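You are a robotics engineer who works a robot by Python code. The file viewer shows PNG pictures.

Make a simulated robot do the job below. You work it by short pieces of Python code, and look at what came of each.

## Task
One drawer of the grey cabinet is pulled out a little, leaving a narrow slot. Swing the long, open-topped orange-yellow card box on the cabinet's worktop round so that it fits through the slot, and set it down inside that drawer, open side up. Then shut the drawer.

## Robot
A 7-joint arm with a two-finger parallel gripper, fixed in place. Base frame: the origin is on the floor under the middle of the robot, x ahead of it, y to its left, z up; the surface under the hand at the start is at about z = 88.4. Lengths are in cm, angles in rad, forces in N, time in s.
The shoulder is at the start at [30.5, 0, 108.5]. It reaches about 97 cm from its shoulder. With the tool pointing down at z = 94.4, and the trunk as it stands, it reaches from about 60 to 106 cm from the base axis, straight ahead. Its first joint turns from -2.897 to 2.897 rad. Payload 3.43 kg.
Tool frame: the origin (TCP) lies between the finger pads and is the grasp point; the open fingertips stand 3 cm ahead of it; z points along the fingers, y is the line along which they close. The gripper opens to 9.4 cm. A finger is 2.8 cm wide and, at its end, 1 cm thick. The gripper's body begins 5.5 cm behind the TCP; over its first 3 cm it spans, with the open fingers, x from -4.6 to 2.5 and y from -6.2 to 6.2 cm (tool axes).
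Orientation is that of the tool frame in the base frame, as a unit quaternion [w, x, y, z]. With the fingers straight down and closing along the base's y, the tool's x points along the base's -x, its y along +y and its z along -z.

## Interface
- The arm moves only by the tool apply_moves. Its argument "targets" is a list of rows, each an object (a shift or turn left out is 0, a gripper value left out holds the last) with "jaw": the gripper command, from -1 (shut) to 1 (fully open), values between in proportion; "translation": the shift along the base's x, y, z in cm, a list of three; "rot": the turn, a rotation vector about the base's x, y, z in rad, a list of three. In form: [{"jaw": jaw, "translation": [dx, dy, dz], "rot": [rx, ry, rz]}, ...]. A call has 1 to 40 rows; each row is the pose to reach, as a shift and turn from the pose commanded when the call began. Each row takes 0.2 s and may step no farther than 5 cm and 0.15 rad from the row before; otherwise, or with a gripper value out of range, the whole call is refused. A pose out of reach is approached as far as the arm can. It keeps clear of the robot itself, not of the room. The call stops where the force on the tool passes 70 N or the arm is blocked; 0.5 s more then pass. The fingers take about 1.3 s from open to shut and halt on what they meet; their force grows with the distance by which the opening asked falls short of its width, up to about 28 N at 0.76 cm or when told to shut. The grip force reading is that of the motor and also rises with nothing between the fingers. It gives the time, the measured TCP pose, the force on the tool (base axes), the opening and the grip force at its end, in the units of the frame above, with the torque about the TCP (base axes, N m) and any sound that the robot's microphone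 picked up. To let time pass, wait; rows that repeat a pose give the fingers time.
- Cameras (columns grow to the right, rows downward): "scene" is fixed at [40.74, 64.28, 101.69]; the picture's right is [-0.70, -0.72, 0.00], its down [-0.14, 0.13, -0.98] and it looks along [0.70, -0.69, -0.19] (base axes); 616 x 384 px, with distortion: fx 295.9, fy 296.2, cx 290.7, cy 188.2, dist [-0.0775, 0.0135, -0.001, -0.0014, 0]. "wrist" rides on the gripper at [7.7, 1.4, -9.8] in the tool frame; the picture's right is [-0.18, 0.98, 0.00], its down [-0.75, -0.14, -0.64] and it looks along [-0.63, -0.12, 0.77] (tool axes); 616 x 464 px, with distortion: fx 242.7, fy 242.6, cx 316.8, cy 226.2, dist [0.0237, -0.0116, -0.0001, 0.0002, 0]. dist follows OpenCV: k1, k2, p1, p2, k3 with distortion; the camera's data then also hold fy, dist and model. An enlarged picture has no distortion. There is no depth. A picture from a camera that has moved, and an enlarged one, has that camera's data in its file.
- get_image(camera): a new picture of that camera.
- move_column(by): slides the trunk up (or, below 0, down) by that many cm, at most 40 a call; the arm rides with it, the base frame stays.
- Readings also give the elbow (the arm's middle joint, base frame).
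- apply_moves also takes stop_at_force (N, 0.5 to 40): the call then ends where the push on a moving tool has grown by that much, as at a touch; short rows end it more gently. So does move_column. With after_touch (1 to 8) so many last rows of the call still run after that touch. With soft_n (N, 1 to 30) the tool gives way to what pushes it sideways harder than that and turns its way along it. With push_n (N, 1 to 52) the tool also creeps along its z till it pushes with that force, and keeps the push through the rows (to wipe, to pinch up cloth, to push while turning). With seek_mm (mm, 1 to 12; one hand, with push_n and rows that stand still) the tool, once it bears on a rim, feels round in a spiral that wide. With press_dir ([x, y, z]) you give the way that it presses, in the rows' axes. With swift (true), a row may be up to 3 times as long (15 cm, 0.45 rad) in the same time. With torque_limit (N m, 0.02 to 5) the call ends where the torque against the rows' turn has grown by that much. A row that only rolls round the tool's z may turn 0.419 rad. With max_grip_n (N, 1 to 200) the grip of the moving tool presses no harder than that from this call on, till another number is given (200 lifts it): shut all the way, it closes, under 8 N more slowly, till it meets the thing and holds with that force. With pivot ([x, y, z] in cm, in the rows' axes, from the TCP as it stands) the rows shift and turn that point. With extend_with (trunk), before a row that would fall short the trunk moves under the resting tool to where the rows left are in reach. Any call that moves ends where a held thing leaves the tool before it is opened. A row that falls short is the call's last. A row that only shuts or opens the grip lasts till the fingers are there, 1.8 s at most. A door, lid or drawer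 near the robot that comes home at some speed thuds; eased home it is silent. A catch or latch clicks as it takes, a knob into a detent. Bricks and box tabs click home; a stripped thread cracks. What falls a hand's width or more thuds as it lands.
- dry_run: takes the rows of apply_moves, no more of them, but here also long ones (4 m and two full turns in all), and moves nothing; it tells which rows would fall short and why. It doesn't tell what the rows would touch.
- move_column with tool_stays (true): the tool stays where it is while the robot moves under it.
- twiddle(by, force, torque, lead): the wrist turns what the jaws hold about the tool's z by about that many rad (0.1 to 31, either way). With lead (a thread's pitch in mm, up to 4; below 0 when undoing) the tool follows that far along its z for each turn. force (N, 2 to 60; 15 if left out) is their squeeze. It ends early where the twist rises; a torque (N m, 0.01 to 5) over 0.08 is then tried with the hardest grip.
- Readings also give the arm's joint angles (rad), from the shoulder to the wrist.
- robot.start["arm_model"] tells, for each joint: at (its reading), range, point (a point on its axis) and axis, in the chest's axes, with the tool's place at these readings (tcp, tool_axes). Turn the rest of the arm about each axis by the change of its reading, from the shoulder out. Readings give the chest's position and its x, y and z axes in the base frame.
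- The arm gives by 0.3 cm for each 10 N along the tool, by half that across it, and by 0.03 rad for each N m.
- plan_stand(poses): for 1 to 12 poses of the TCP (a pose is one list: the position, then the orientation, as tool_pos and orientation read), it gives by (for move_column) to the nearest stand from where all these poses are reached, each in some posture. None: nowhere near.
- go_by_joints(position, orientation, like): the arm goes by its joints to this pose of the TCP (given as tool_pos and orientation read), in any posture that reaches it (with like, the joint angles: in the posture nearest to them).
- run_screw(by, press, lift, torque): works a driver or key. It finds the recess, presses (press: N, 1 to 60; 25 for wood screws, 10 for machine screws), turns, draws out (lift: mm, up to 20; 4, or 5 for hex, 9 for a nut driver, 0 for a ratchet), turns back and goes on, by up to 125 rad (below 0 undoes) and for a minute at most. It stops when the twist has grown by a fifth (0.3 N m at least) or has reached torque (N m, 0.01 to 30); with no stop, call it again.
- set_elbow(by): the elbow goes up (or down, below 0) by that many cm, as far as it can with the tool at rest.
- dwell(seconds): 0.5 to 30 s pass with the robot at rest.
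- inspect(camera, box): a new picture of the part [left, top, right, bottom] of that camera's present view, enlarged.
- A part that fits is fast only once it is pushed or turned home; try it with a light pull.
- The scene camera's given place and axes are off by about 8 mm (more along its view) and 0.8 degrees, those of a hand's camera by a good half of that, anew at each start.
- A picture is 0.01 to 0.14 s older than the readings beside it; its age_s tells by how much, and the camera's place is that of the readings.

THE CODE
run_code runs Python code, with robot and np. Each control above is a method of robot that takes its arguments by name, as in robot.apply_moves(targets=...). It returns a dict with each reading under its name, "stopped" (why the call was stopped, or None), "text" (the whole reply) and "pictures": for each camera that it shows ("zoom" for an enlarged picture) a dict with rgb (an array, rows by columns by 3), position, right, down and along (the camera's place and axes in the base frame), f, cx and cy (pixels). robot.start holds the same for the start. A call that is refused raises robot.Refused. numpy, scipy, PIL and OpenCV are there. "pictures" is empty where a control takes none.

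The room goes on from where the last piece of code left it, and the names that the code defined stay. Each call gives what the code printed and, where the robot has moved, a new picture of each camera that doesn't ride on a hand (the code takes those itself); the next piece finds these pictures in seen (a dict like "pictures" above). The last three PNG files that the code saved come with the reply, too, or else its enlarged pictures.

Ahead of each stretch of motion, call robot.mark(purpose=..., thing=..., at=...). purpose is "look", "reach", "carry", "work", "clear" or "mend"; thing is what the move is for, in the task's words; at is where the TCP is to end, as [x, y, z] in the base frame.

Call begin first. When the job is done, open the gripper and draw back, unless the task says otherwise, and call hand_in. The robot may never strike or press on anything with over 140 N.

Request:
begin()

```text
The code runs in /workdir/runs/start0.
t: 0.0
tool_pos: [68.82, -10.62, 119.42]
orientation: [-0.001, 0.0, 1.0, 0.0]
wrist_force: [-0.2, 0.9, -0.8]
moment: [-0.02, -0.01, 0.02]
gripper_width: 9.41
grip_force: 0.0
joint angles: [1.196, 1.883, -0.948, 1.901, 2.117, -2.011, 0.93]
elbow: [47.23, -33.82, 122.85]
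trunk travel left (down, up): [-20.0, 29.0]
chest position: [30.58, -0.02, 108.39]
chest axes: [[1.0, 0.0002, -0.0014], [-0.0002, 1.0, 0.0005], [0.0014, -0.0005, 1.0]]
at 0 s; pictures: scene
```

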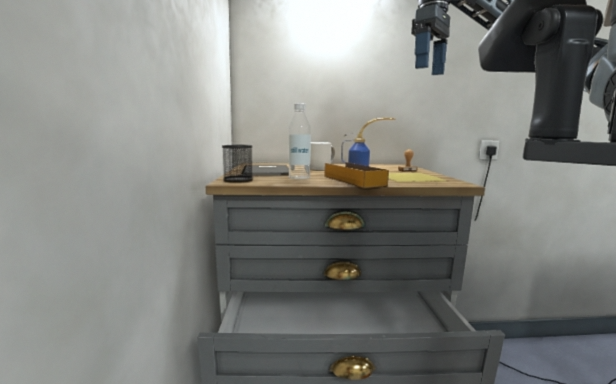

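```python
import numpy as np, cv2
from PIL import Image
print({k:(v if k not in('pictures',) else None) for k,v in robot.start.items()})
w=robot.get_image(camera="wrist")
print(w['text'])
pw=w['pictures']['wrist']
Image.fromarray(pw['rgb']).save('w0.png')
print({k:v for k,v in pw.items() if k!='rgb'})
s=robot.get_image(camera="scene")
ps=s['pictures']['scene']
print({k:v for k,v in ps.items() if k!='rgb'})
z=robot.inspect(camera="scene",box=[190,90,510,290])
Image.fromarray(z['pictures']['zoom']['rgb']).save('z0.png')
z2=robot.inspect(camera="scene",box=[190,230,510,384])
Image.fromarray(z2['pictures']['zoom']['rgb']).save('z1.png')
print({k:v for k,v in z['pictures']['zoom'].items() if k!='rgb'})
```

```text
{'stopped': None, 'text': 't: 0.0\ntool_pos: [68.82, -10.62, 119.42]\norientation: [-0.001, 0.0, 1.0, 0.0]\nwrist_force: [-0.2, 0.9, -0.8]\nmoment: [-0.02, -0.01, 0.02]\ngripper_width: 9.41\ngrip_force: 0.0\njoint angles: [1.196, 1.883, -0.948, 1.901, 2.117, -2.011, 0.93]\nelbow: [47.23, -33.82, 122.85]\ntrunk travel left (down, up): [-20.0, 29.0]\nchest position: [30.58, -0.02, 108.39]\nchest axes: [[1.0, 0.0002, -0.0014], [-0.0002, 1.0, 0.0005], [0.0014, -0.0005, 1.0]]', 't': 0.0, 'tool_pos': [68.82, -10.62, 119.42], 'orientation': [-0.001, 0.0, 1.0, 0.0], 'wrist_force': [-0.2, 0.9, -0.8], 'moment': [-0.02, -0.01, 0.02], 'gripper_width': 9.41, 'grip_force': 0.0, 'joint angles': [1.196, 1.883, -0.948, 1.901, 2.117, -2.011, 0.93], 'elbow': [47.23, -33.82, 122.85], 'trunk travel left (down, up)': [-20.0, 29.0], 'chest position': [30.58, -0.02, 108.39], 'chest axes': [[1.0, 0.0002, -0.0014], [-0.0002, 1.0, 0.0005], [0.0014, -0.0005, 1.0]], 'pictures': None, 'arm_model': {'at': [1.19625, 1.88321, -0.94806, 1.90084, 2.11743, -2.0101, 0.93061], 'range': [[-2.86234, 2.86234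], [-1.46608, 2.16421], [-2.56563, 2.56563], [0.03491, 2.56563], [-2.86234, 2.86234], [-2.00713, 2.00713], [-3.00197, 3.00197]], 'point': [[-0.17, 0.05, 10.13], [-0.15, 0.05, 0.13], [4.05, -10.65, 3.85], [16.54, -33.81, 14.71], [24.87, -28.19, 21.42], [37.98, -10.55, 31.77], [37.99, -10.55, 24.77]], 'axis': [[0.0014, -0.0005, -1.0], [-0.9307, -0.3658, -0.0012], [0.3477, -0.8855, 0.3082], [-0.6353, 0.0193, 0.772], [0.5396, 0.7262, 0.4259], [0.8022, -0.5971, 0.0017], [0.0018, -0.0005, -1.0]], 'slides': [False, False, False, False, False, False, False], 'tcp': [38.01, -10.56, 11.27], 'tool_axes': [[-1.0, -0.0004, -0.0018], [-0.0004, 1.0, -0.0005], [0.0018, -0.0005, -1.0]]}}
taken
{'position': array([ 61.23,  -9.21, 129.38]), 'right': array([1.834e-01, 9.830e-01, 3.000e-04]), 'down': array([ 0.7535, -0.1407,  0.6422]), 'along': array([ 0.6314, -0.1175, -0.7665]), 'f': 242.7, 'cx': 316.8, 'cy': 226.2, 'fy': 242.6, 'dist': array([ 0.0237, -0.0116, -0.0001,  0.0002,  0.    ]), 'model': 'radial', 'age_s': 0.052}
{'position': array([ 40.74,  64.28, 101.69]), 'right': array([-0.6986, -0.7155,  0.    ]), 'down': array([-0.1368,  0.1336, -0.9815]), 'along': array([ 0.7023, -0.6857, -0.1913]), 'f': 295.9, 'cx': 290.7, 'cy': 188.2, 'fy': 296.2, 'dist': array([-0.0775,  0.0135, -0.001 , -0.0014,  0.    ]), 'model': 'radial', 'age_s': 0.076}
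{'position': array([ 40.74,  64.28, 101.69]), 'right': array([-0.6986, -0.7155,  0.    ]), 'down': array([-0.1368,  0.1336, -0.9815]), 'along': array([ 0.7023, -0.6857, -0.1913]), 'f': 540.5, 'cx': 189.6, 'cy': 188.3, 'age_s': 0.076}
at 0 s; pictures: w0.png, z0.png, z1.png
```

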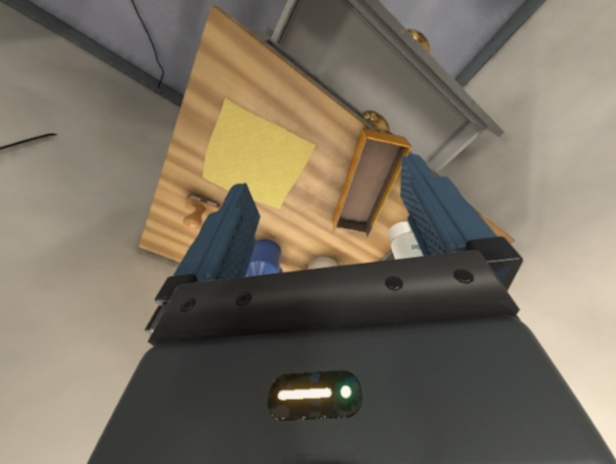

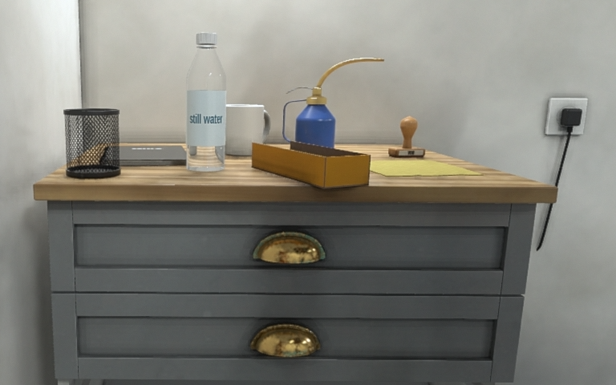

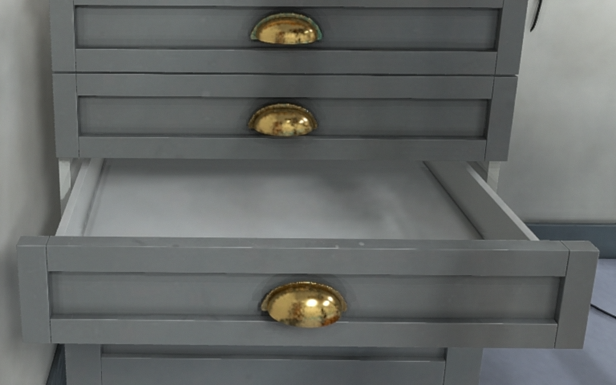

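```python
def zoom(cam,box,name=None,scale=1):
    z=robot.inspect(camera=cam,box=box)['pictures']['zoom']
    im=Image.fromarray(z['rgb'])
    if scale!=1: im=im.resize((int(im.width*scale),int(im.height*scale)),Image.LANCZOS)
    if name: im.save(name)
    print(name,z['rgb'].shape,{k:v for k,v in z.items() if k!='rgb'})
    return z
def ray(p,u,v):
    fx=p['f']; fy=p.get('fy',fx)
    if 'dist' in p:
        K=np.array([[fx,0,p['cx']],[0,fy,p['cy']],[0,0,1.]])
        x,y=cv2.undistortPoints(np.array([[[u,v]]],float),K,np.array(p['dist'],float))[0,0]
    else:
        x,y=(u-p['cx'])/fx,(v-p['cy'])/fy
    d=np.array(p['right'])*x+np.array(p['down'])*y+np.array(p['along'])
    return np.array(p['position'],float),d/np.linalg.norm(d)
def atz(p,u,v,z):
    o,d=ray(p,u,v); return o+d*(z-o[2])/d[2]
def tri(*obs):
    A=np.zeros((3,3));b=np.zeros(3);R=[]
    for p,u,v in obs:
        o,d=ray(p,u,v);M=np.eye(3)-np.outer(d,d);A+=M;b+=M@o;R.append((o,M))
    X=np.linalg.solve(A,b)
    return X.round(2),[round(float(np.linalg.norm(M@(X-o))),2) for o,M in R]
def proj(p,X):
    X=np.atleast_2d(np.array(X,float))-np.array(p['position'])
    c=np.stack([X@p['right'],X@p['down'],X@p['along']],1)
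    fx=p['f']; fy=p.get('fy',fx)
    K=np.array([[fx,0,p['cx']],[0,fy,p['cy']],[0,0,1.]])
    uv,_=cv2.projectPoints(c,np.zeros(3),np.zeros(3),K,np.array(p.get('dist',np.zeros(5)),float))
    return uv[:,0]
zw1=zoom('wrist',[310,110,450,250],'a.png',2)
zs1=zoom('scene',[310,145,410,205],'b.png',2)
zw2=zoom('wrist',[250,0,530,200],'c.png',2)
```

```text
a.png (462, 616, 3) {'position': array([ 61.23,  -9.21, 129.38]), 'right': array([1.834e-01, 9.830e-01, 3.000e-04]), 'down': array([ 0.7535, -0.1407,  0.6422]), 'along': array([ 0.6314, -0.1175, -0.7665]), 'f': 804.1, 'cx': 99.9, 'cy': 383.1, 'age_s': 0.052}
b.png (385, 616, 3) {'position': array([ 40.74,  64.28, 101.69]), 'right': array([-0.6986, -0.7155,  0.    ]), 'down': array([-0.1368,  0.1336, -0.9815]), 'along': array([ 0.7023, -0.6857, -0.1913]), 'f': 1789.3, 'cx': -116.9, 'cy': 272.9, 'age_s': 0.076}
c.png (462, 616, 3) {'position': array([ 61.23,  -9.21, 129.38]), 'right': array([1.834e-01, 9.830e-01, 3.000e-04]), 'down': array([ 0.7535, -0.1407,  0.6422]), 'along': array([ 0.6314, -0.1175, -0.7665]), 'f': 537.7, 'cx': 147.6, 'cy': 508.2, 'age_s': 0.052}
at 0 s; pictures: a.png, b.png, c.png
```

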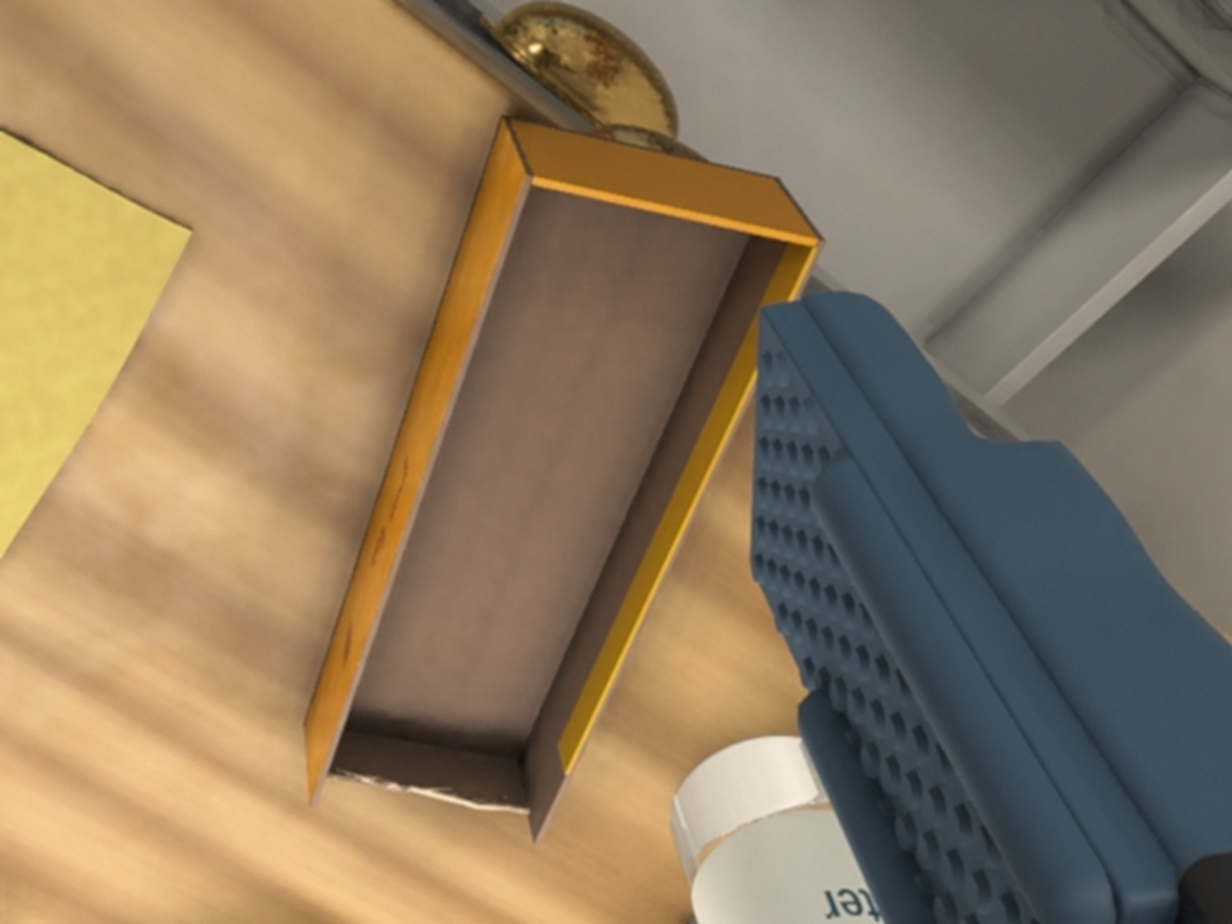

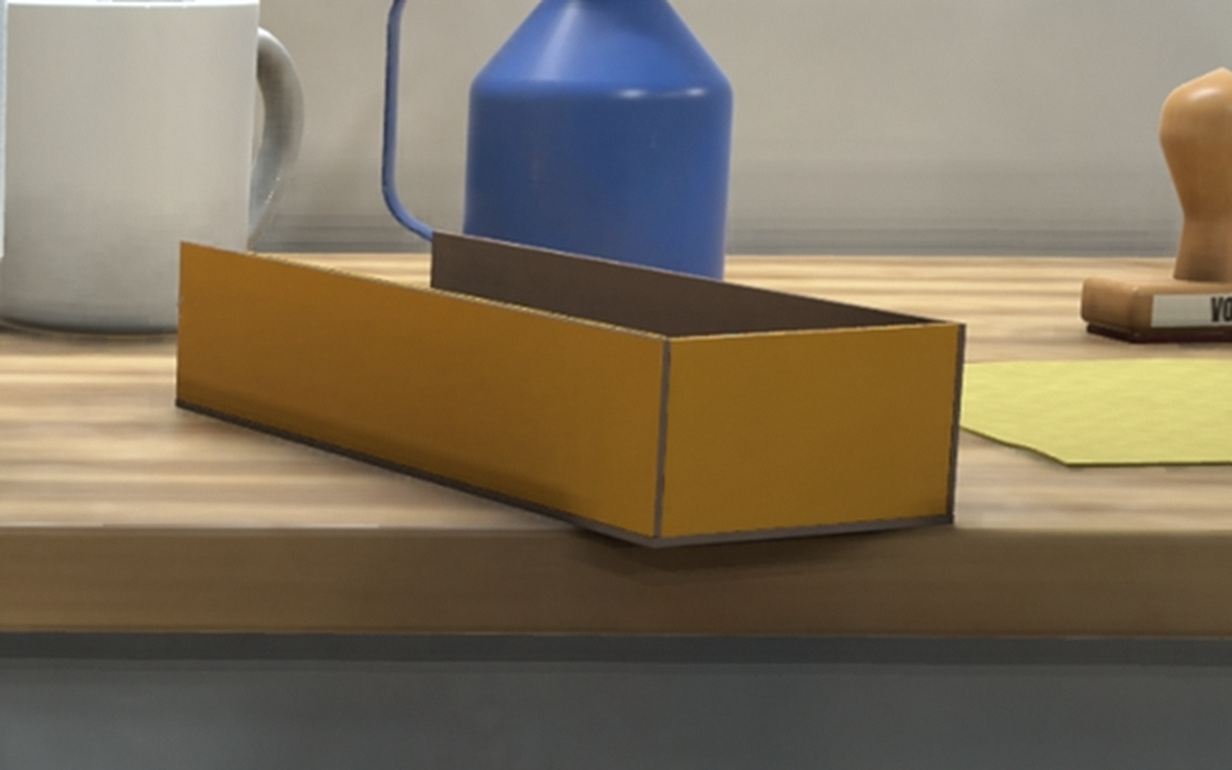

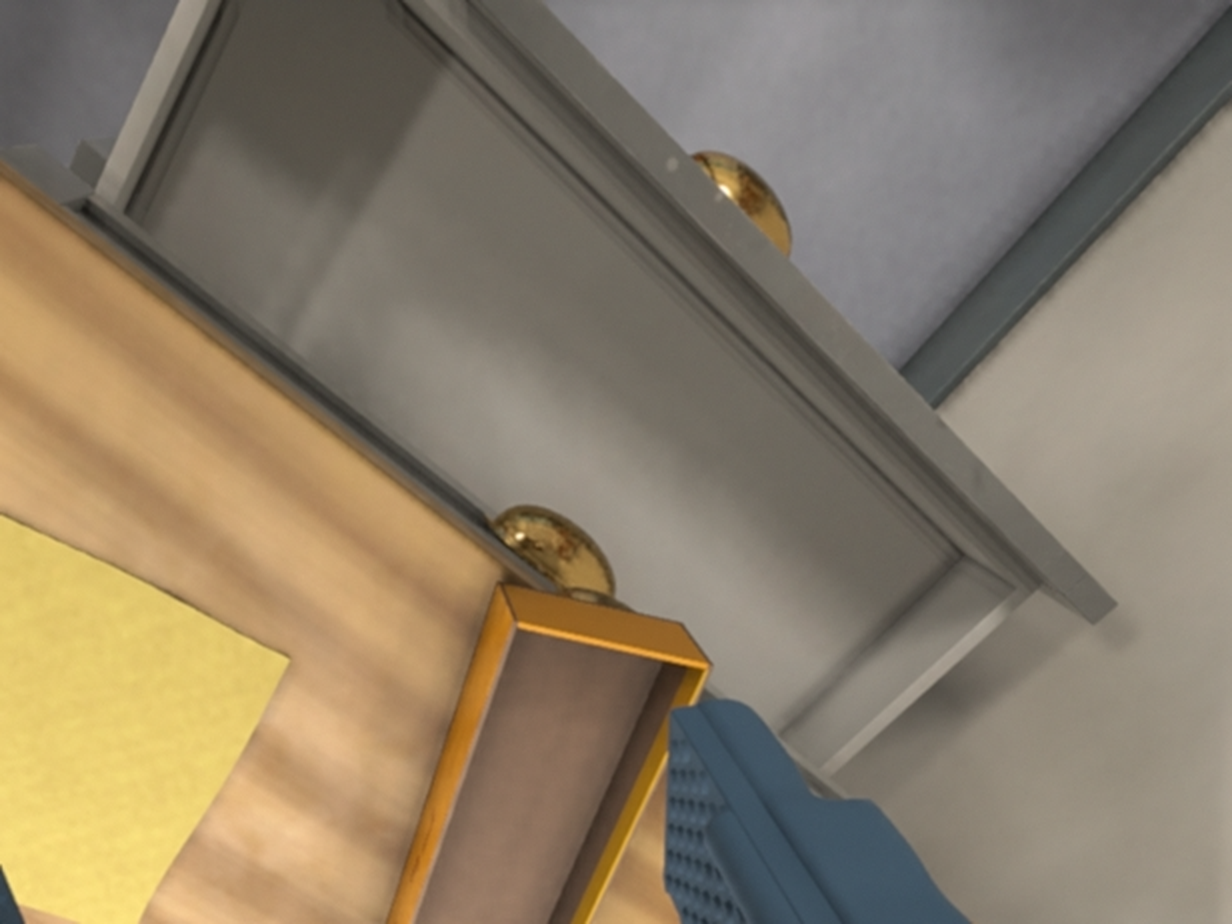

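```python
h=lambda u,v:((u+.5)/2-.5,(v+.5)/2-.5)
pts={'nL_top':((530,178),(964,324)),'nL_bot':((505,118),(952,522)),'nR_top':((822,243),(667,338)),'nR_bot':((778,178),(655,547)),'fL_top':((313,805),(433,231)),'fR_top':((535,843),(182,241))}
B={}
for k,(a,b) in pts.items():
    B[k],e=tri((zw1,*h(*a)),(zs1,*h(*b)));print(k,B[k],e)
zs2=zoom('scene',[190,270,350,384],'a.png',2)
zs3=zoom('scene',[370,270,530,384],'b.png',2)
zw3=zoom('wrist',[120,0,360,180],'c.png',2)
```

```text
nL_top [75.79 -4.19 92.15] [0.05, 0.05]
nL_bot [75.78 -4.17 88.02] [0.06, 0.06]
nR_top [78.59  2.51 92.22] [0.05, 0.05]
nR_bot [78.58  2.62 88.03] [0.06, 0.06]
fL_top [ 94.18 -11.77  92.07] [0.05, 0.05]
fR_top [97.   -5.12 92.1 ] [0.04, 0.04]
a.png (385, 616, 3) {'position': array([ 40.74,  64.28, 101.69]), 'right': array([-0.6986, -0.7155,  0.    ]), 'down': array([-0.1368,  0.1336, -0.9815]), 'along': array([ 0.7023, -0.6857, -0.1913]), 'f': 932.7, 'cx': 375.6, 'cy': -259.4, 'age_s': 0.076}
b.png (385, 616, 3) {'position': array([ 40.74,  64.28, 101.69]), 'right': array([-0.6986, -0.7155,  0.    ]), 'down': array([-0.1368,  0.1336, -0.9815]), 'along': array([ 0.7023, -0.6857, -0.1913]), 'f': 872.3, 'cx': -195.6, 'cy': -244.3, 'age_s': 0.076}
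c.png (462, 616, 3) {'position': array([ 61.23,  -9.21, 129.38]), 'right': array([1.834e-01, 9.830e-01, 3.000e-04]), 'down': array([ 0.7535, -0.1407,  0.6422]), 'along': array([ 0.6314, -0.1175, -0.7665]), 'f': 627.6, 'cx': 504.3, 'cy': 579.9, 'age_s': 0.052}
at 0 s; pictures: a.png, b.png, c.png
```

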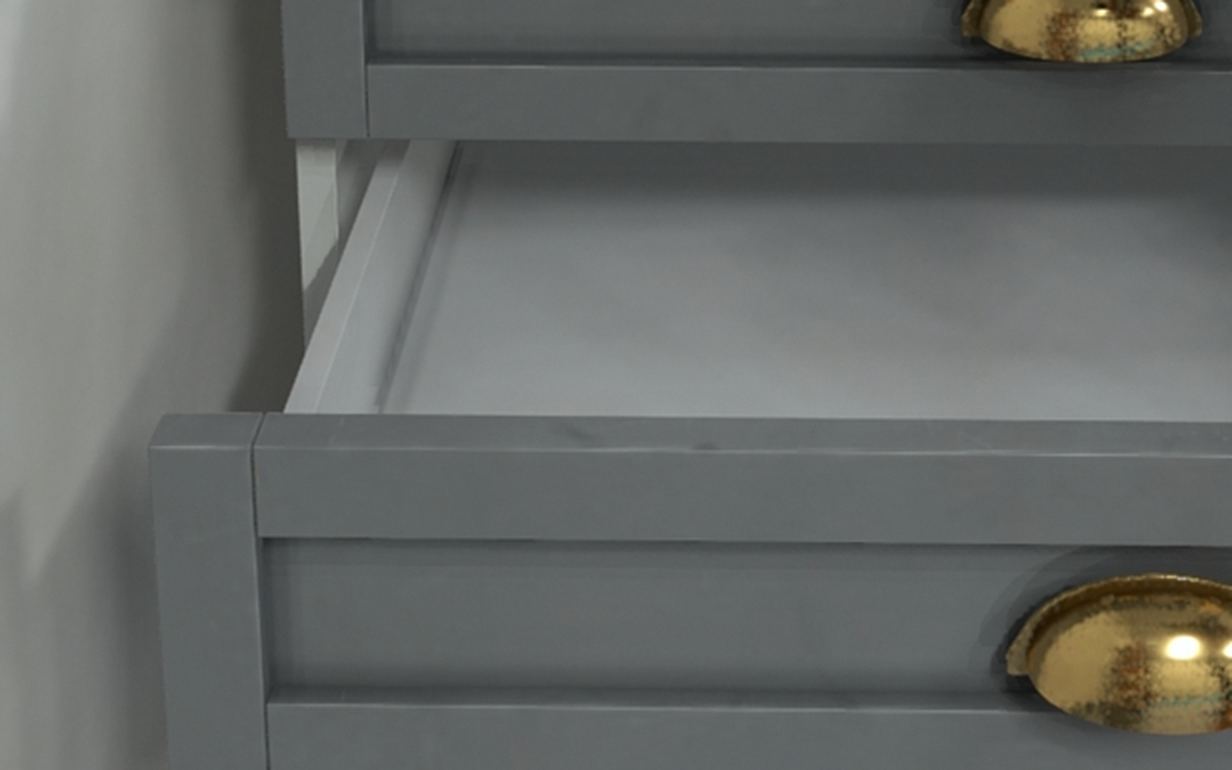

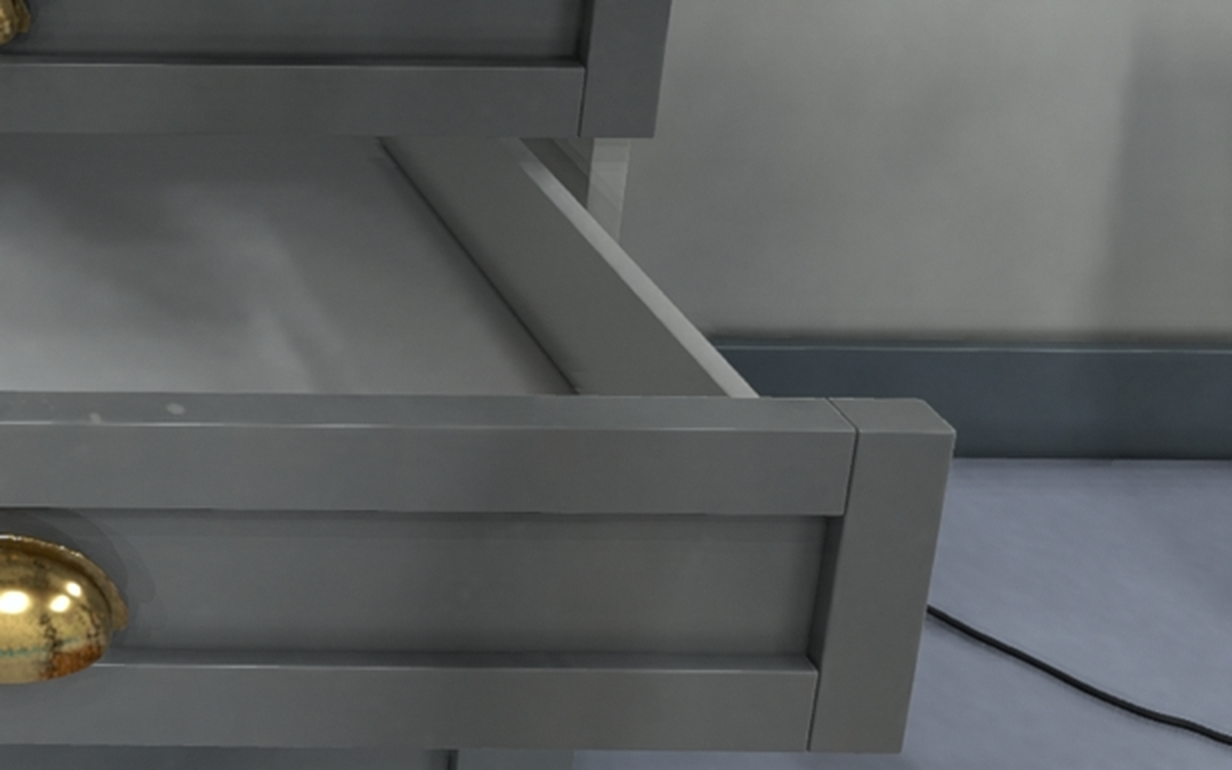

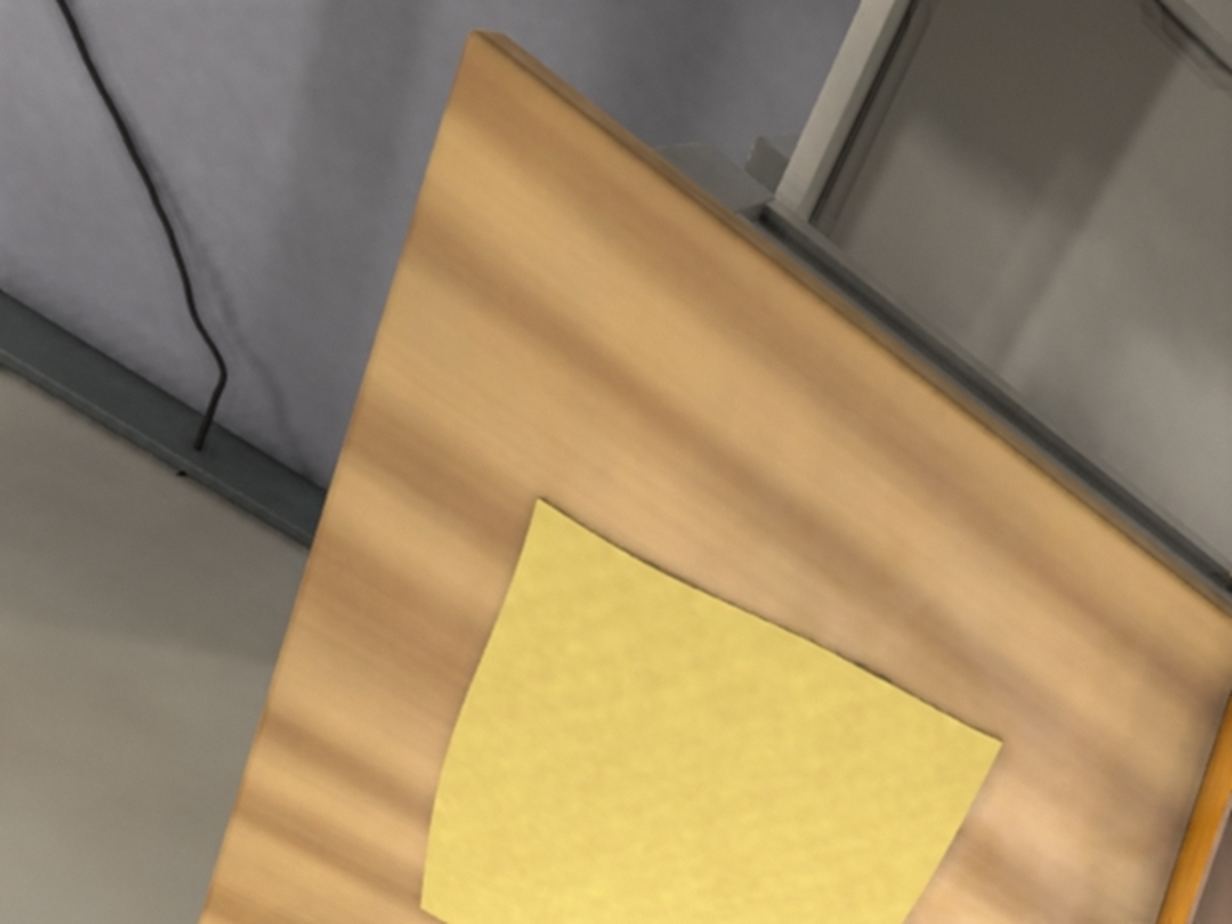

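```python
z0=z['pictures']['zoom']
print('drawer front L outer',tri((zs2,*h(149,448)),(zw2,*h(1117,604))))
print('drawer front L inner',tri((zs2,*h(163,414)),(zw2,*h(1092,624))))
print('worktop R top',tri((z0,557,187),(zw3,*h(472,33))))
print('worktop L top',tri((z0,33,184),(pw,515,239)))
print('spot',tri((zs3,*h(175,408)),(zw2,*h(672,163))))
print('spot2',tri((zs3,*h(96,417)),(zw2,*h(719,196))))
print('2nd drawer R bottom',tri((zs3,*h(654,137)),(zw3,*h(712,143))))
print('cloth corner',tri((zs1,*h(1068,465)),(zw3,*h(1002,742))))
zs4=zoom('scene',[190,150,330,250],'a.png',2)
zs5=zoom('scene',[290,195,410,295],'b.png',2)
zw4=zoom('wrist',[400,140,540,280],'c.png',2)
```

```text
drawer front L outer (array([95.52, 39.74, 57.1 ]), [0.12, 0.12])
drawer front L inner (array([96.72, 38.56, 57.07]), [0.05, 0.05])
worktop R top (array([ 57.44, -21.94,  87.8 ]), [0.05, 0.05])
worktop L top (array([107.68,  28.76,  88.  ]), [0.15, 0.15])
spot (array([66.72,  9.92, 57.16]), [0.02, 0.02])
spot2 (array([68.55, 12.42, 57.16]), [0.06, 0.06])
2nd drawer R bottom (array([ 59.9 , -22.41,  57.54]), [0.06, 0.06])
cloth corner (array([ 77.22, -12.42,  88.03]), [0.0, 0.0])
a.png (385, 616, 3) {'position': array([ 40.74,  64.28, 101.69]), 'right': array([-0.6986, -0.7155,  0.    ]), 'down': array([-0.1368,  0.1336, -0.9815]), 'along': array([ 0.7023, -0.6857, -0.1913]), 'f': 1127.9, 'cx': 426.8, 'cy': 146.4, 'age_s': 0.076}
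b.png (385, 616, 3) {'position': array([ 40.74,  64.28, 101.69]), 'right': array([-0.6986, -0.7155,  0.    ]), 'down': array([-0.1368,  0.1336, -0.9815]), 'along': array([ 0.7023, -0.6857, -0.1913]), 'f': 1109.9, 'cx': 79.5, 'cy': -25.7, 'age_s': 0.076}
c.png (462, 616, 3) {'position': array([ 61.23,  -9.21, 129.38]), 'right': array([1.834e-01, 9.830e-01, 3.000e-04]), 'down': array([ 0.7535, -0.1407,  0.6422]), 'along': array([ 0.6314, -0.1175, -0.7665]), 'f': 804.1, 'cx': -194.5, 'cy': 284.2, 'age_s': 0.052}
at 0 s; pictures: a.png, b.png, c.png
```

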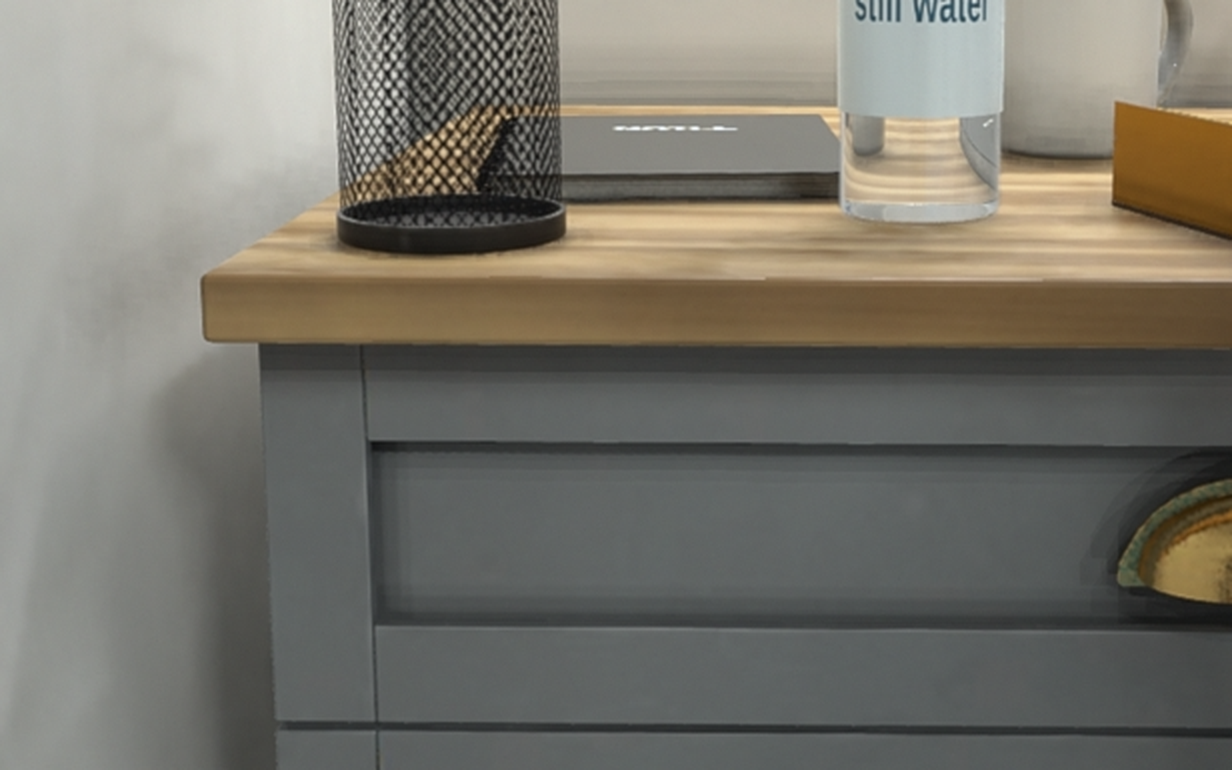

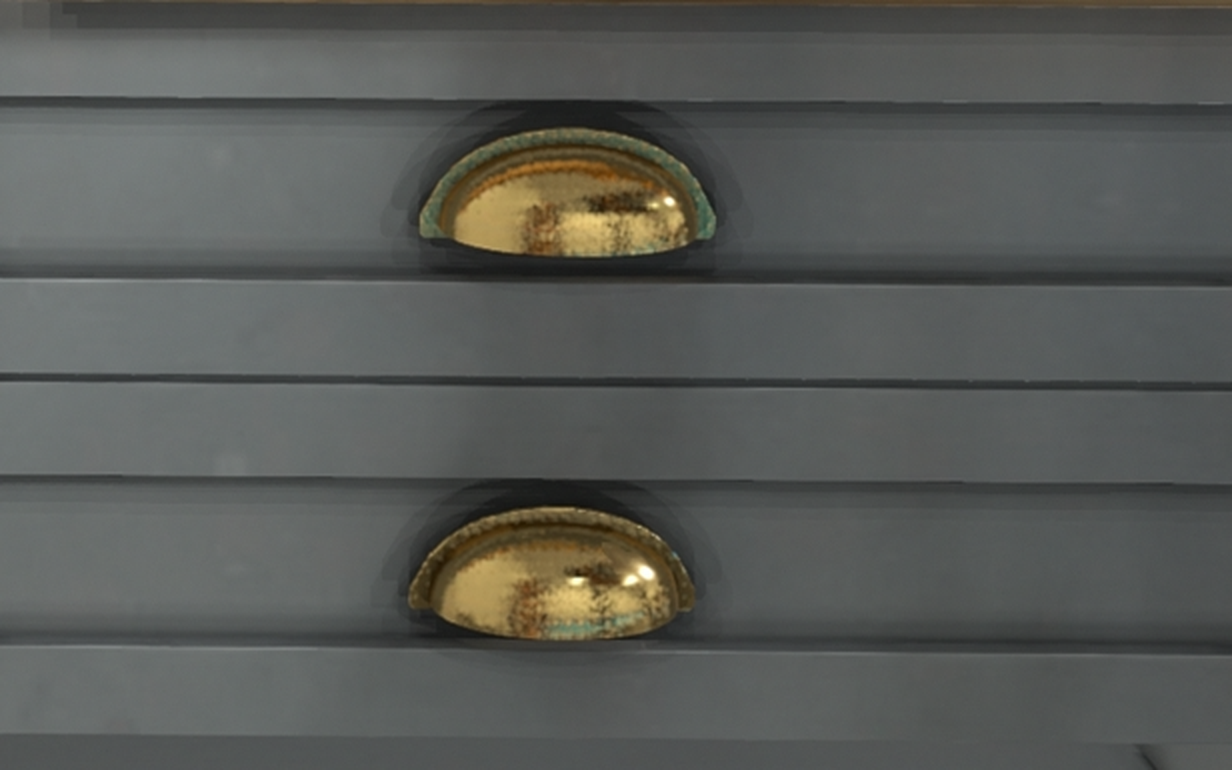

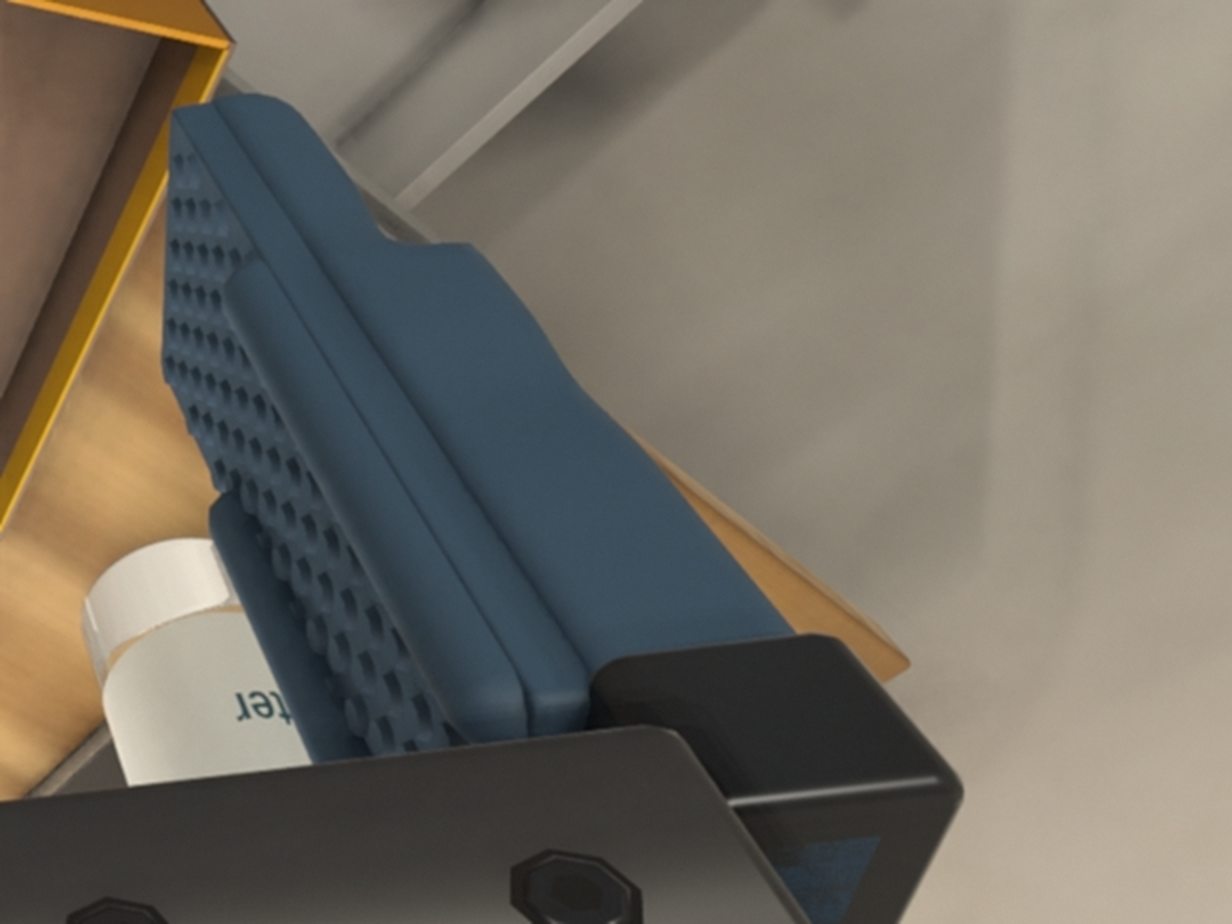

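```python
WR=tri((z0,557,187),(zw3,*h(472,33)))[0]; WL=tri((zs4,*h(203,277)),(zw4,*h(908,665)))
print(WR,WL); WL=WL[0]
U=WL-WR;U[2]=0;U/=np.linalg.norm(U);N=np.array([-U[1],U[0],0]);O=np.array([WR[0],WR[1],0])
print(U,N,np.degrees(np.arctan2(U[1],U[0])))
cab=lambda X:np.array([(X-O)@U,(X-O)@N,X[2]]).round(2)
base=lambda u,n,zz:O+u*U+n*N+np.array([0,0,zz])
def atn(p,u,v,n):
    o,d=ray(p,u,v); return o+d*(n-(o-O)@N)/(d@N)
def atu(p,u,v,uu):
    o,d=ray(p,u,v); return o+d*(uu-(o-O)@U)/(d@U)
for k in B: print(k,cab(B[k]))
print('front top: scene');
for p,a in [(zs2,(149,448)),(zs2,(163,414)),(zs3,(955,432)),(zs3,(920,399)),(zs3,(500,427)),(zs3,(500,394))]: print(a,cab(atz(p,*h(*a),57.12)))
print('front top: wrist')
for a in [(1117,604),(1092,624),(1043,585),(540,0),(470,0),(1022,590),(1030,592),(830,775),(820,768)]: print(a,cab(atz(zw2,*h(*a),57.12)))
print('front bottom',cab(atn(zs3,*h(902,752),16.4)),'rail',cab(atn(zs3,*h(843,515),16.4)),cab(atn(zs3,*h(815,670),16.4)))
print('2nd drawer',cab(atz(zs3,*h(654,137),57.5)),cab(atz(zs2,*h(288,137),57.5)))
# side wall top inner edge and floor line: intersect planes from the two cameras
def plane(p,a,b):
    o,d1=ray(p,*h(*a));_,d2=ray(p,*h(*b));n=np.cross(d1,d2);return o,n/np.linalg.norm(n)
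def hit(p,a,pl):
    o,d=ray(p,*h(*a));return o+d*((pl[0]-o)@pl[1])/(d@pl[1])
pl=plane(zs2,(458,145),(381,410))
print('floor L',[cab(hit(zw2,a,pl)) for a in [(962,556),(783,735)]])
pl=plane(zs2,(409,141),(315,413))
print('side top inner L',[cab(hit(zw2,a,pl)) for a in [(1018,588),(820,768)]])
pl=plane(zs3,(380,140),(578,393))
print('floor R',[cab(hit(zw2,a,pl)) for a in [(225,0),(130,212)]],[cab(hit(zw2,a,pl)) for a in [(240,0),(143,220)]])
pl=plane(zs3,(520,165),(733,396))
print('side top inner R',[cab(hit(zw2,a,pl)) for a in [(218,0),(123,208)]])
print('bottle front',cab(atz(zs4,*h(920,222),88.0)),atz(zs4,*h(920,222),88.0), atz(zw1,*h(750,738),88))
print('oilcan',tri((z0,315,120),(pw,264,255)))
za=zoom('scene',[390,0,616,180],'a.png',2)
zw5=zoom('wrist',[345,95,415,150],'b.png',2)
zw6=zoom('wrist',[420,70,520,170],'c.png',2)
```

```text
[ 57.44 -21.94  87.8 ] (array([108.01,  28.61,  88.03]), [0.04, 0.04])
[0.70724662 0.70696691 0.        ] [-0.70696691  0.70724662  0.        ] 44.988667765275714
nL_top [25.53 -0.42 92.15]
nL_bot [25.53 -0.4  88.02]
nR_top [32.24  2.34 92.22]
nR_bot [32.31  2.42 88.03]
fL_top [ 33.17 -18.78  92.07]
fR_top [ 39.87 -16.07  92.1 ]
front top: scene
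(149, 448) [70.41 16.83 57.12]
(163, 414) [70.48 15.13 57.12]
(955, 432) [ 1.33 16.83 57.12]
(920, 399) [ 1.34 15.11 57.12]
(500, 427) [17.6  16.78 57.12]
(500, 394) [16.75 15.03 57.12]
front top: wrist
(1117, 604) [70.67 16.68 57.12]
(1092, 624) [70.57 15.01 57.12]
(1043, 585) [65.47 14.61 57.12]
(540, 0) [19.1  16.68 57.12]
(470, 0) [16.27 14.74 57.12]
(1022, 590) [64.63 13.64 57.12]
(1030, 592) [65.19 13.87 57.12]
(830, 775) [65.29 -2.11 57.12]
(820, 768) [64.21 -2.16 57.12]
front bottom [ 0.94 16.4  43.03] rail [ 4.52 16.4  53.28] [ 4.67 16.4  46.62]
2nd drawer [ 1.32 -2.11 57.5 ] [70.55 -2.33 57.5 ]
floor L [array([65.67, 13.53, 47.72]), array([65.57, -2.97, 48.59])]
side top inner L [array([65.98, 13.8 , 54.81]), array([66.27, -2.49, 54.3 ])]
floor R [array([ 5.64,  8.2 , 46.83]), array([ 5.87, -3.14, 47.06])] [array([ 6.39,  8.64, 47.77]), array([ 6.79, -2.91, 48.21])]
side top inner R [array([ 5.91,  7.82, 54.61]), array([ 5.99, -2.35, 54.53])]
bottle front [ 47.67 -11.59  88.  ] [99.35270298  3.56526581 88.        ] [97.43830783  2.5471946  88.        ]
oilcan (array([ 97.82, -26.79,  93.99]), [1.35, 1.35])
a.png (385, 616, 3) {'position': array([ 40.74,  64.28, 101.69]), 'right': array([-0.6986, -0.7155,  0.    ]), 'down': array([-0.1368,  0.1336, -0.9815]), 'along': array([ 0.7023, -0.6857, -0.1913]), 'f': 567.5, 'cx': -91.8, 'cy': 400.8, 'age_s': 0.076}
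b.png (462, 616, 3) {'position': array([ 61.23,  -9.21, 129.38]), 'right': array([1.834e-01, 9.830e-01, 3.000e-04]), 'down': array([ 0.7535, -0.1407,  0.6422]), 'along': array([ 0.6314, -0.1175, -0.7665]), 'f': 2054.1, 'cx': -223.7, 'cy': 1103.6, 'age_s': 0.052}
c.png (462, 616, 3) {'position': array([ 61.23,  -9.21, 129.38]), 'right': array([1.834e-01, 9.830e-01, 3.000e-04]), 'down': array([ 0.7535, -0.1407,  0.6422]), 'along': array([ 0.6314, -0.1175, -0.7665]), 'f': 1131.4, 'cx': -398.4, 'cy': 721.1, 'age_s': 0.052}
at 0 s; pictures: a.png, b.png, c.png
```

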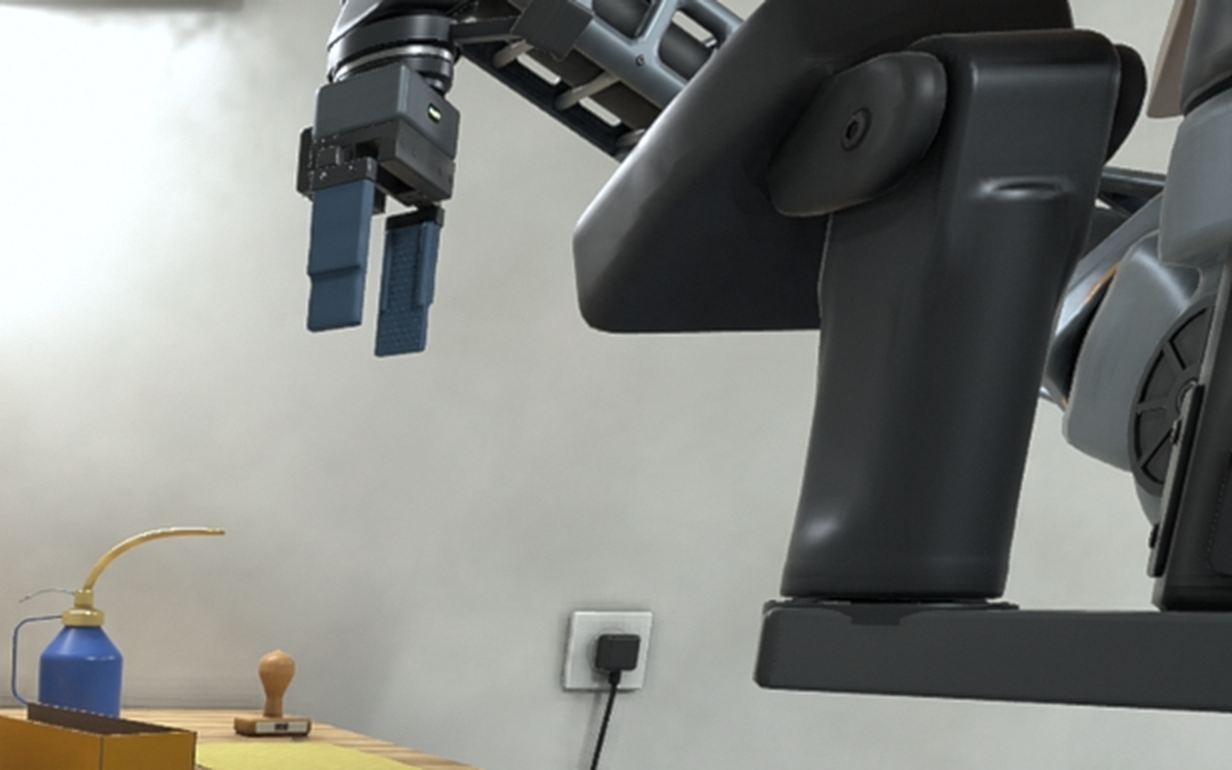

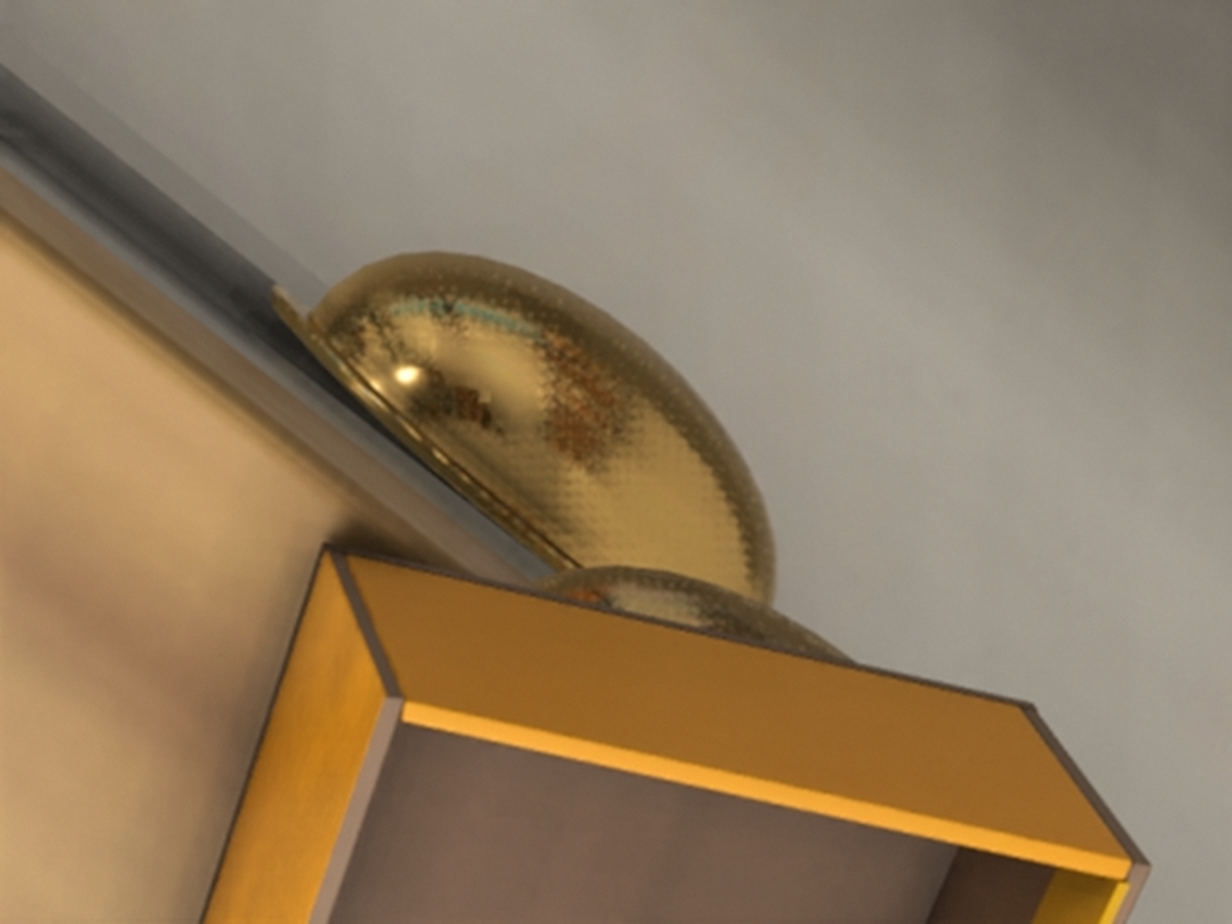

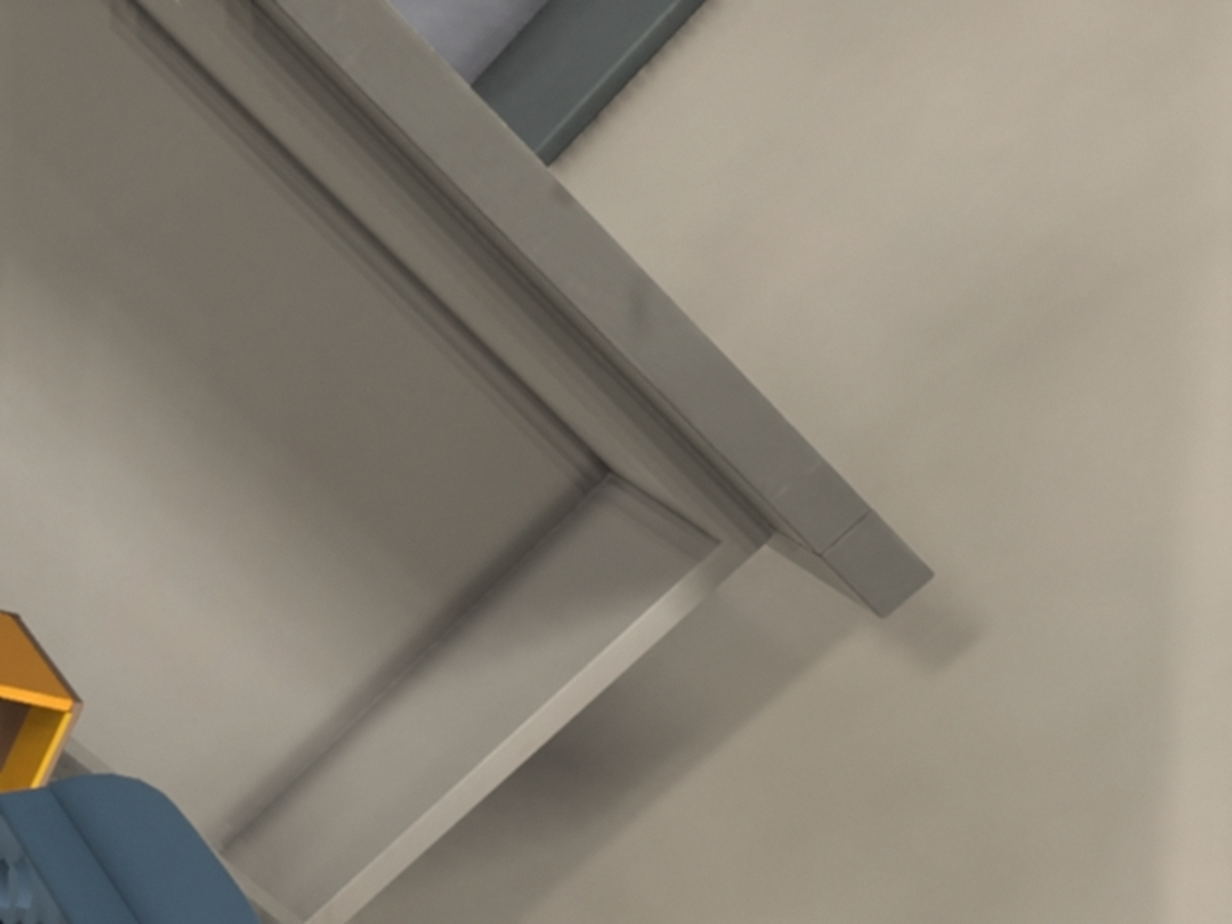

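```python
from scipy.spatial.transform import Rotation as Rot, Slerp
am=robot.start['arm_model']
def fk(q,st=None):
    st=st or robot.start
    C=np.array(st['chest axes']).T; c=np.array(st['chest position'])
    R=np.eye(3);t=np.zeros(3);P=[];A=[]
    for i in range(7):
        p=np.array(am['point'][i]);a=np.array(am['axis'][i]);a=a/np.linalg.norm(a)
        P.append(C@(R@p+t)+c);A.append(C@R@a)
        Ri=Rot.from_rotvec(a*(q[i]-am['at'][i])).as_matrix()
        t=R@(p-Ri@p)+t;R=R@Ri
    return C@(R@np.array(am['tcp'])+t)+c, C@R@np.array(am['tool_axes']).T, np.array(P), np.array(A)
print(fk(am['at']))
R0=np.diag([-1.,1,-1])
def Ryaw(deg): return Rot.from_euler('z',deg,degrees=True).as_matrix()@R0
def quat(R):
    x,y,z_,w_=Rot.from_matrix(R).as_quat();return [w_,x,y,z_]
def Rq(q): return Rot.from_quat([q[1],q[2],q[3],q[0]]).as_matrix()
bc=(B['nL_top']+B['nR_top']+B['fL_top']+B['fR_top'])/4
ax=(B['fL_top']+B['fR_top']-B['nL_top']-B['nR_top'])/2
byaw=np.degrees(np.arctan2(ax[1],ax[0]));print(bc,byaw,np.linalg.norm(ax),cab(bc))
# handle's protrusion
print('handle2 z',cab(atn(zs5,*h(410,609),-2.8)),cab(atn(zs5,*h(694,610),-2.8)),cab(atn(zs5,*h(560,507),-2.8)))
print([cab(atz(zw5,*h(*a),62.8)) for a in [(273,287),(440,252),(600,315),(700,410),(772,530)]])
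p0=np.array(robot.start['tool_pos'])
def row(p,R,jaw,p0,Rs): return {'jaw':float(jaw),'translation':[float(x) for x in p-p0],'rot':[float(x) for x in Rot.from_matrix(R@Rs.T).as_rotvec()]}
way=[(np.array([bc[0],bc[1],100]),Ryaw(byaw)),(np.array([bc[0],bc[1],92]),Ryaw(byaw)),(np.array([bc[0],bc[1],97]),Ryaw(byaw)),(base(38,6,97),Ryaw(20)),(base(48,9,90),Ryaw(45)),(base(49,8,70),Ryaw(45)),(base(49,7.5,51),Ryaw(45))]
r=robot.dry_run(targets=[row(p,R,1,p0,R0) for p,R in way]);print(r)
```

```text
(array([ 68.60789 , -10.578033, 119.601506]), array([[-1.00000244e+00, -6.00700000e-04,  4.00100000e-04],
       [-5.99100000e-04,  1.00000017e+00,  3.60000000e-07],
       [-4.00200000e-04,  5.60000000e-07, -1.00000277e+00]]), array([[ 3.04241720e+01,  2.49010000e-02,  1.18520263e+02],
       [ 3.04301720e+01,  2.99050000e-02,  1.08520235e+02],
       [ 3.46375200e+01, -1.06711150e+01,  1.12229005e+02],
       [ 4.71473560e+01, -3.38340470e+01,  1.23059939e+02],
       [ 5.54856260e+01, -2.82157360e+01,  1.29761087e+02],
       [ 6.86065880e+01, -1.05782890e+01,  1.40101553e+02],
       [ 6.86067880e+01, -1.05747870e+01,  1.33101539e+02]]), array([[ 9.99998895e-08,  2.79999691e-07, -1.00000110e+00],
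       [-9.30622206e-01, -3.65983057e-01, -7.99194577e-05],
       [ 3.48309837e-01, -8.85587757e-01,  3.07271579e-01],
       [-6.34234927e-01,  1.87872915e-02,  7.72913531e-01],
       [ 5.40071162e-01,  7.26122051e-01,  4.25523530e-01],
       [ 8.02299280e-01, -5.96923655e-01,  2.78362186e-04],
       [ 4.00099302e-04,  3.59999372e-07, -1.00000102e+00]]))
[86.39   -4.6425 92.135 ] -22.45605248281068 19.90994789043909 [32.7  -8.23 92.14]
handle2 z [40.85 -2.8  62.26] [30.44 -2.8  62.28] [35.49 -2.8  66.31]
[array([30.74, -2.09, 62.8 ]), array([32.49, -0.28, 62.8 ]), array([35.12,  0.43, 62.8 ]), array([37.36,  0.29, 62.8 ]), array([39.59, -0.37, 62.8 ])]
{'stopped': None, 'text': 'every row is in reach', 'every row is in reach': '', 'pictures': {}}
at 0 s; pictures: scene
```

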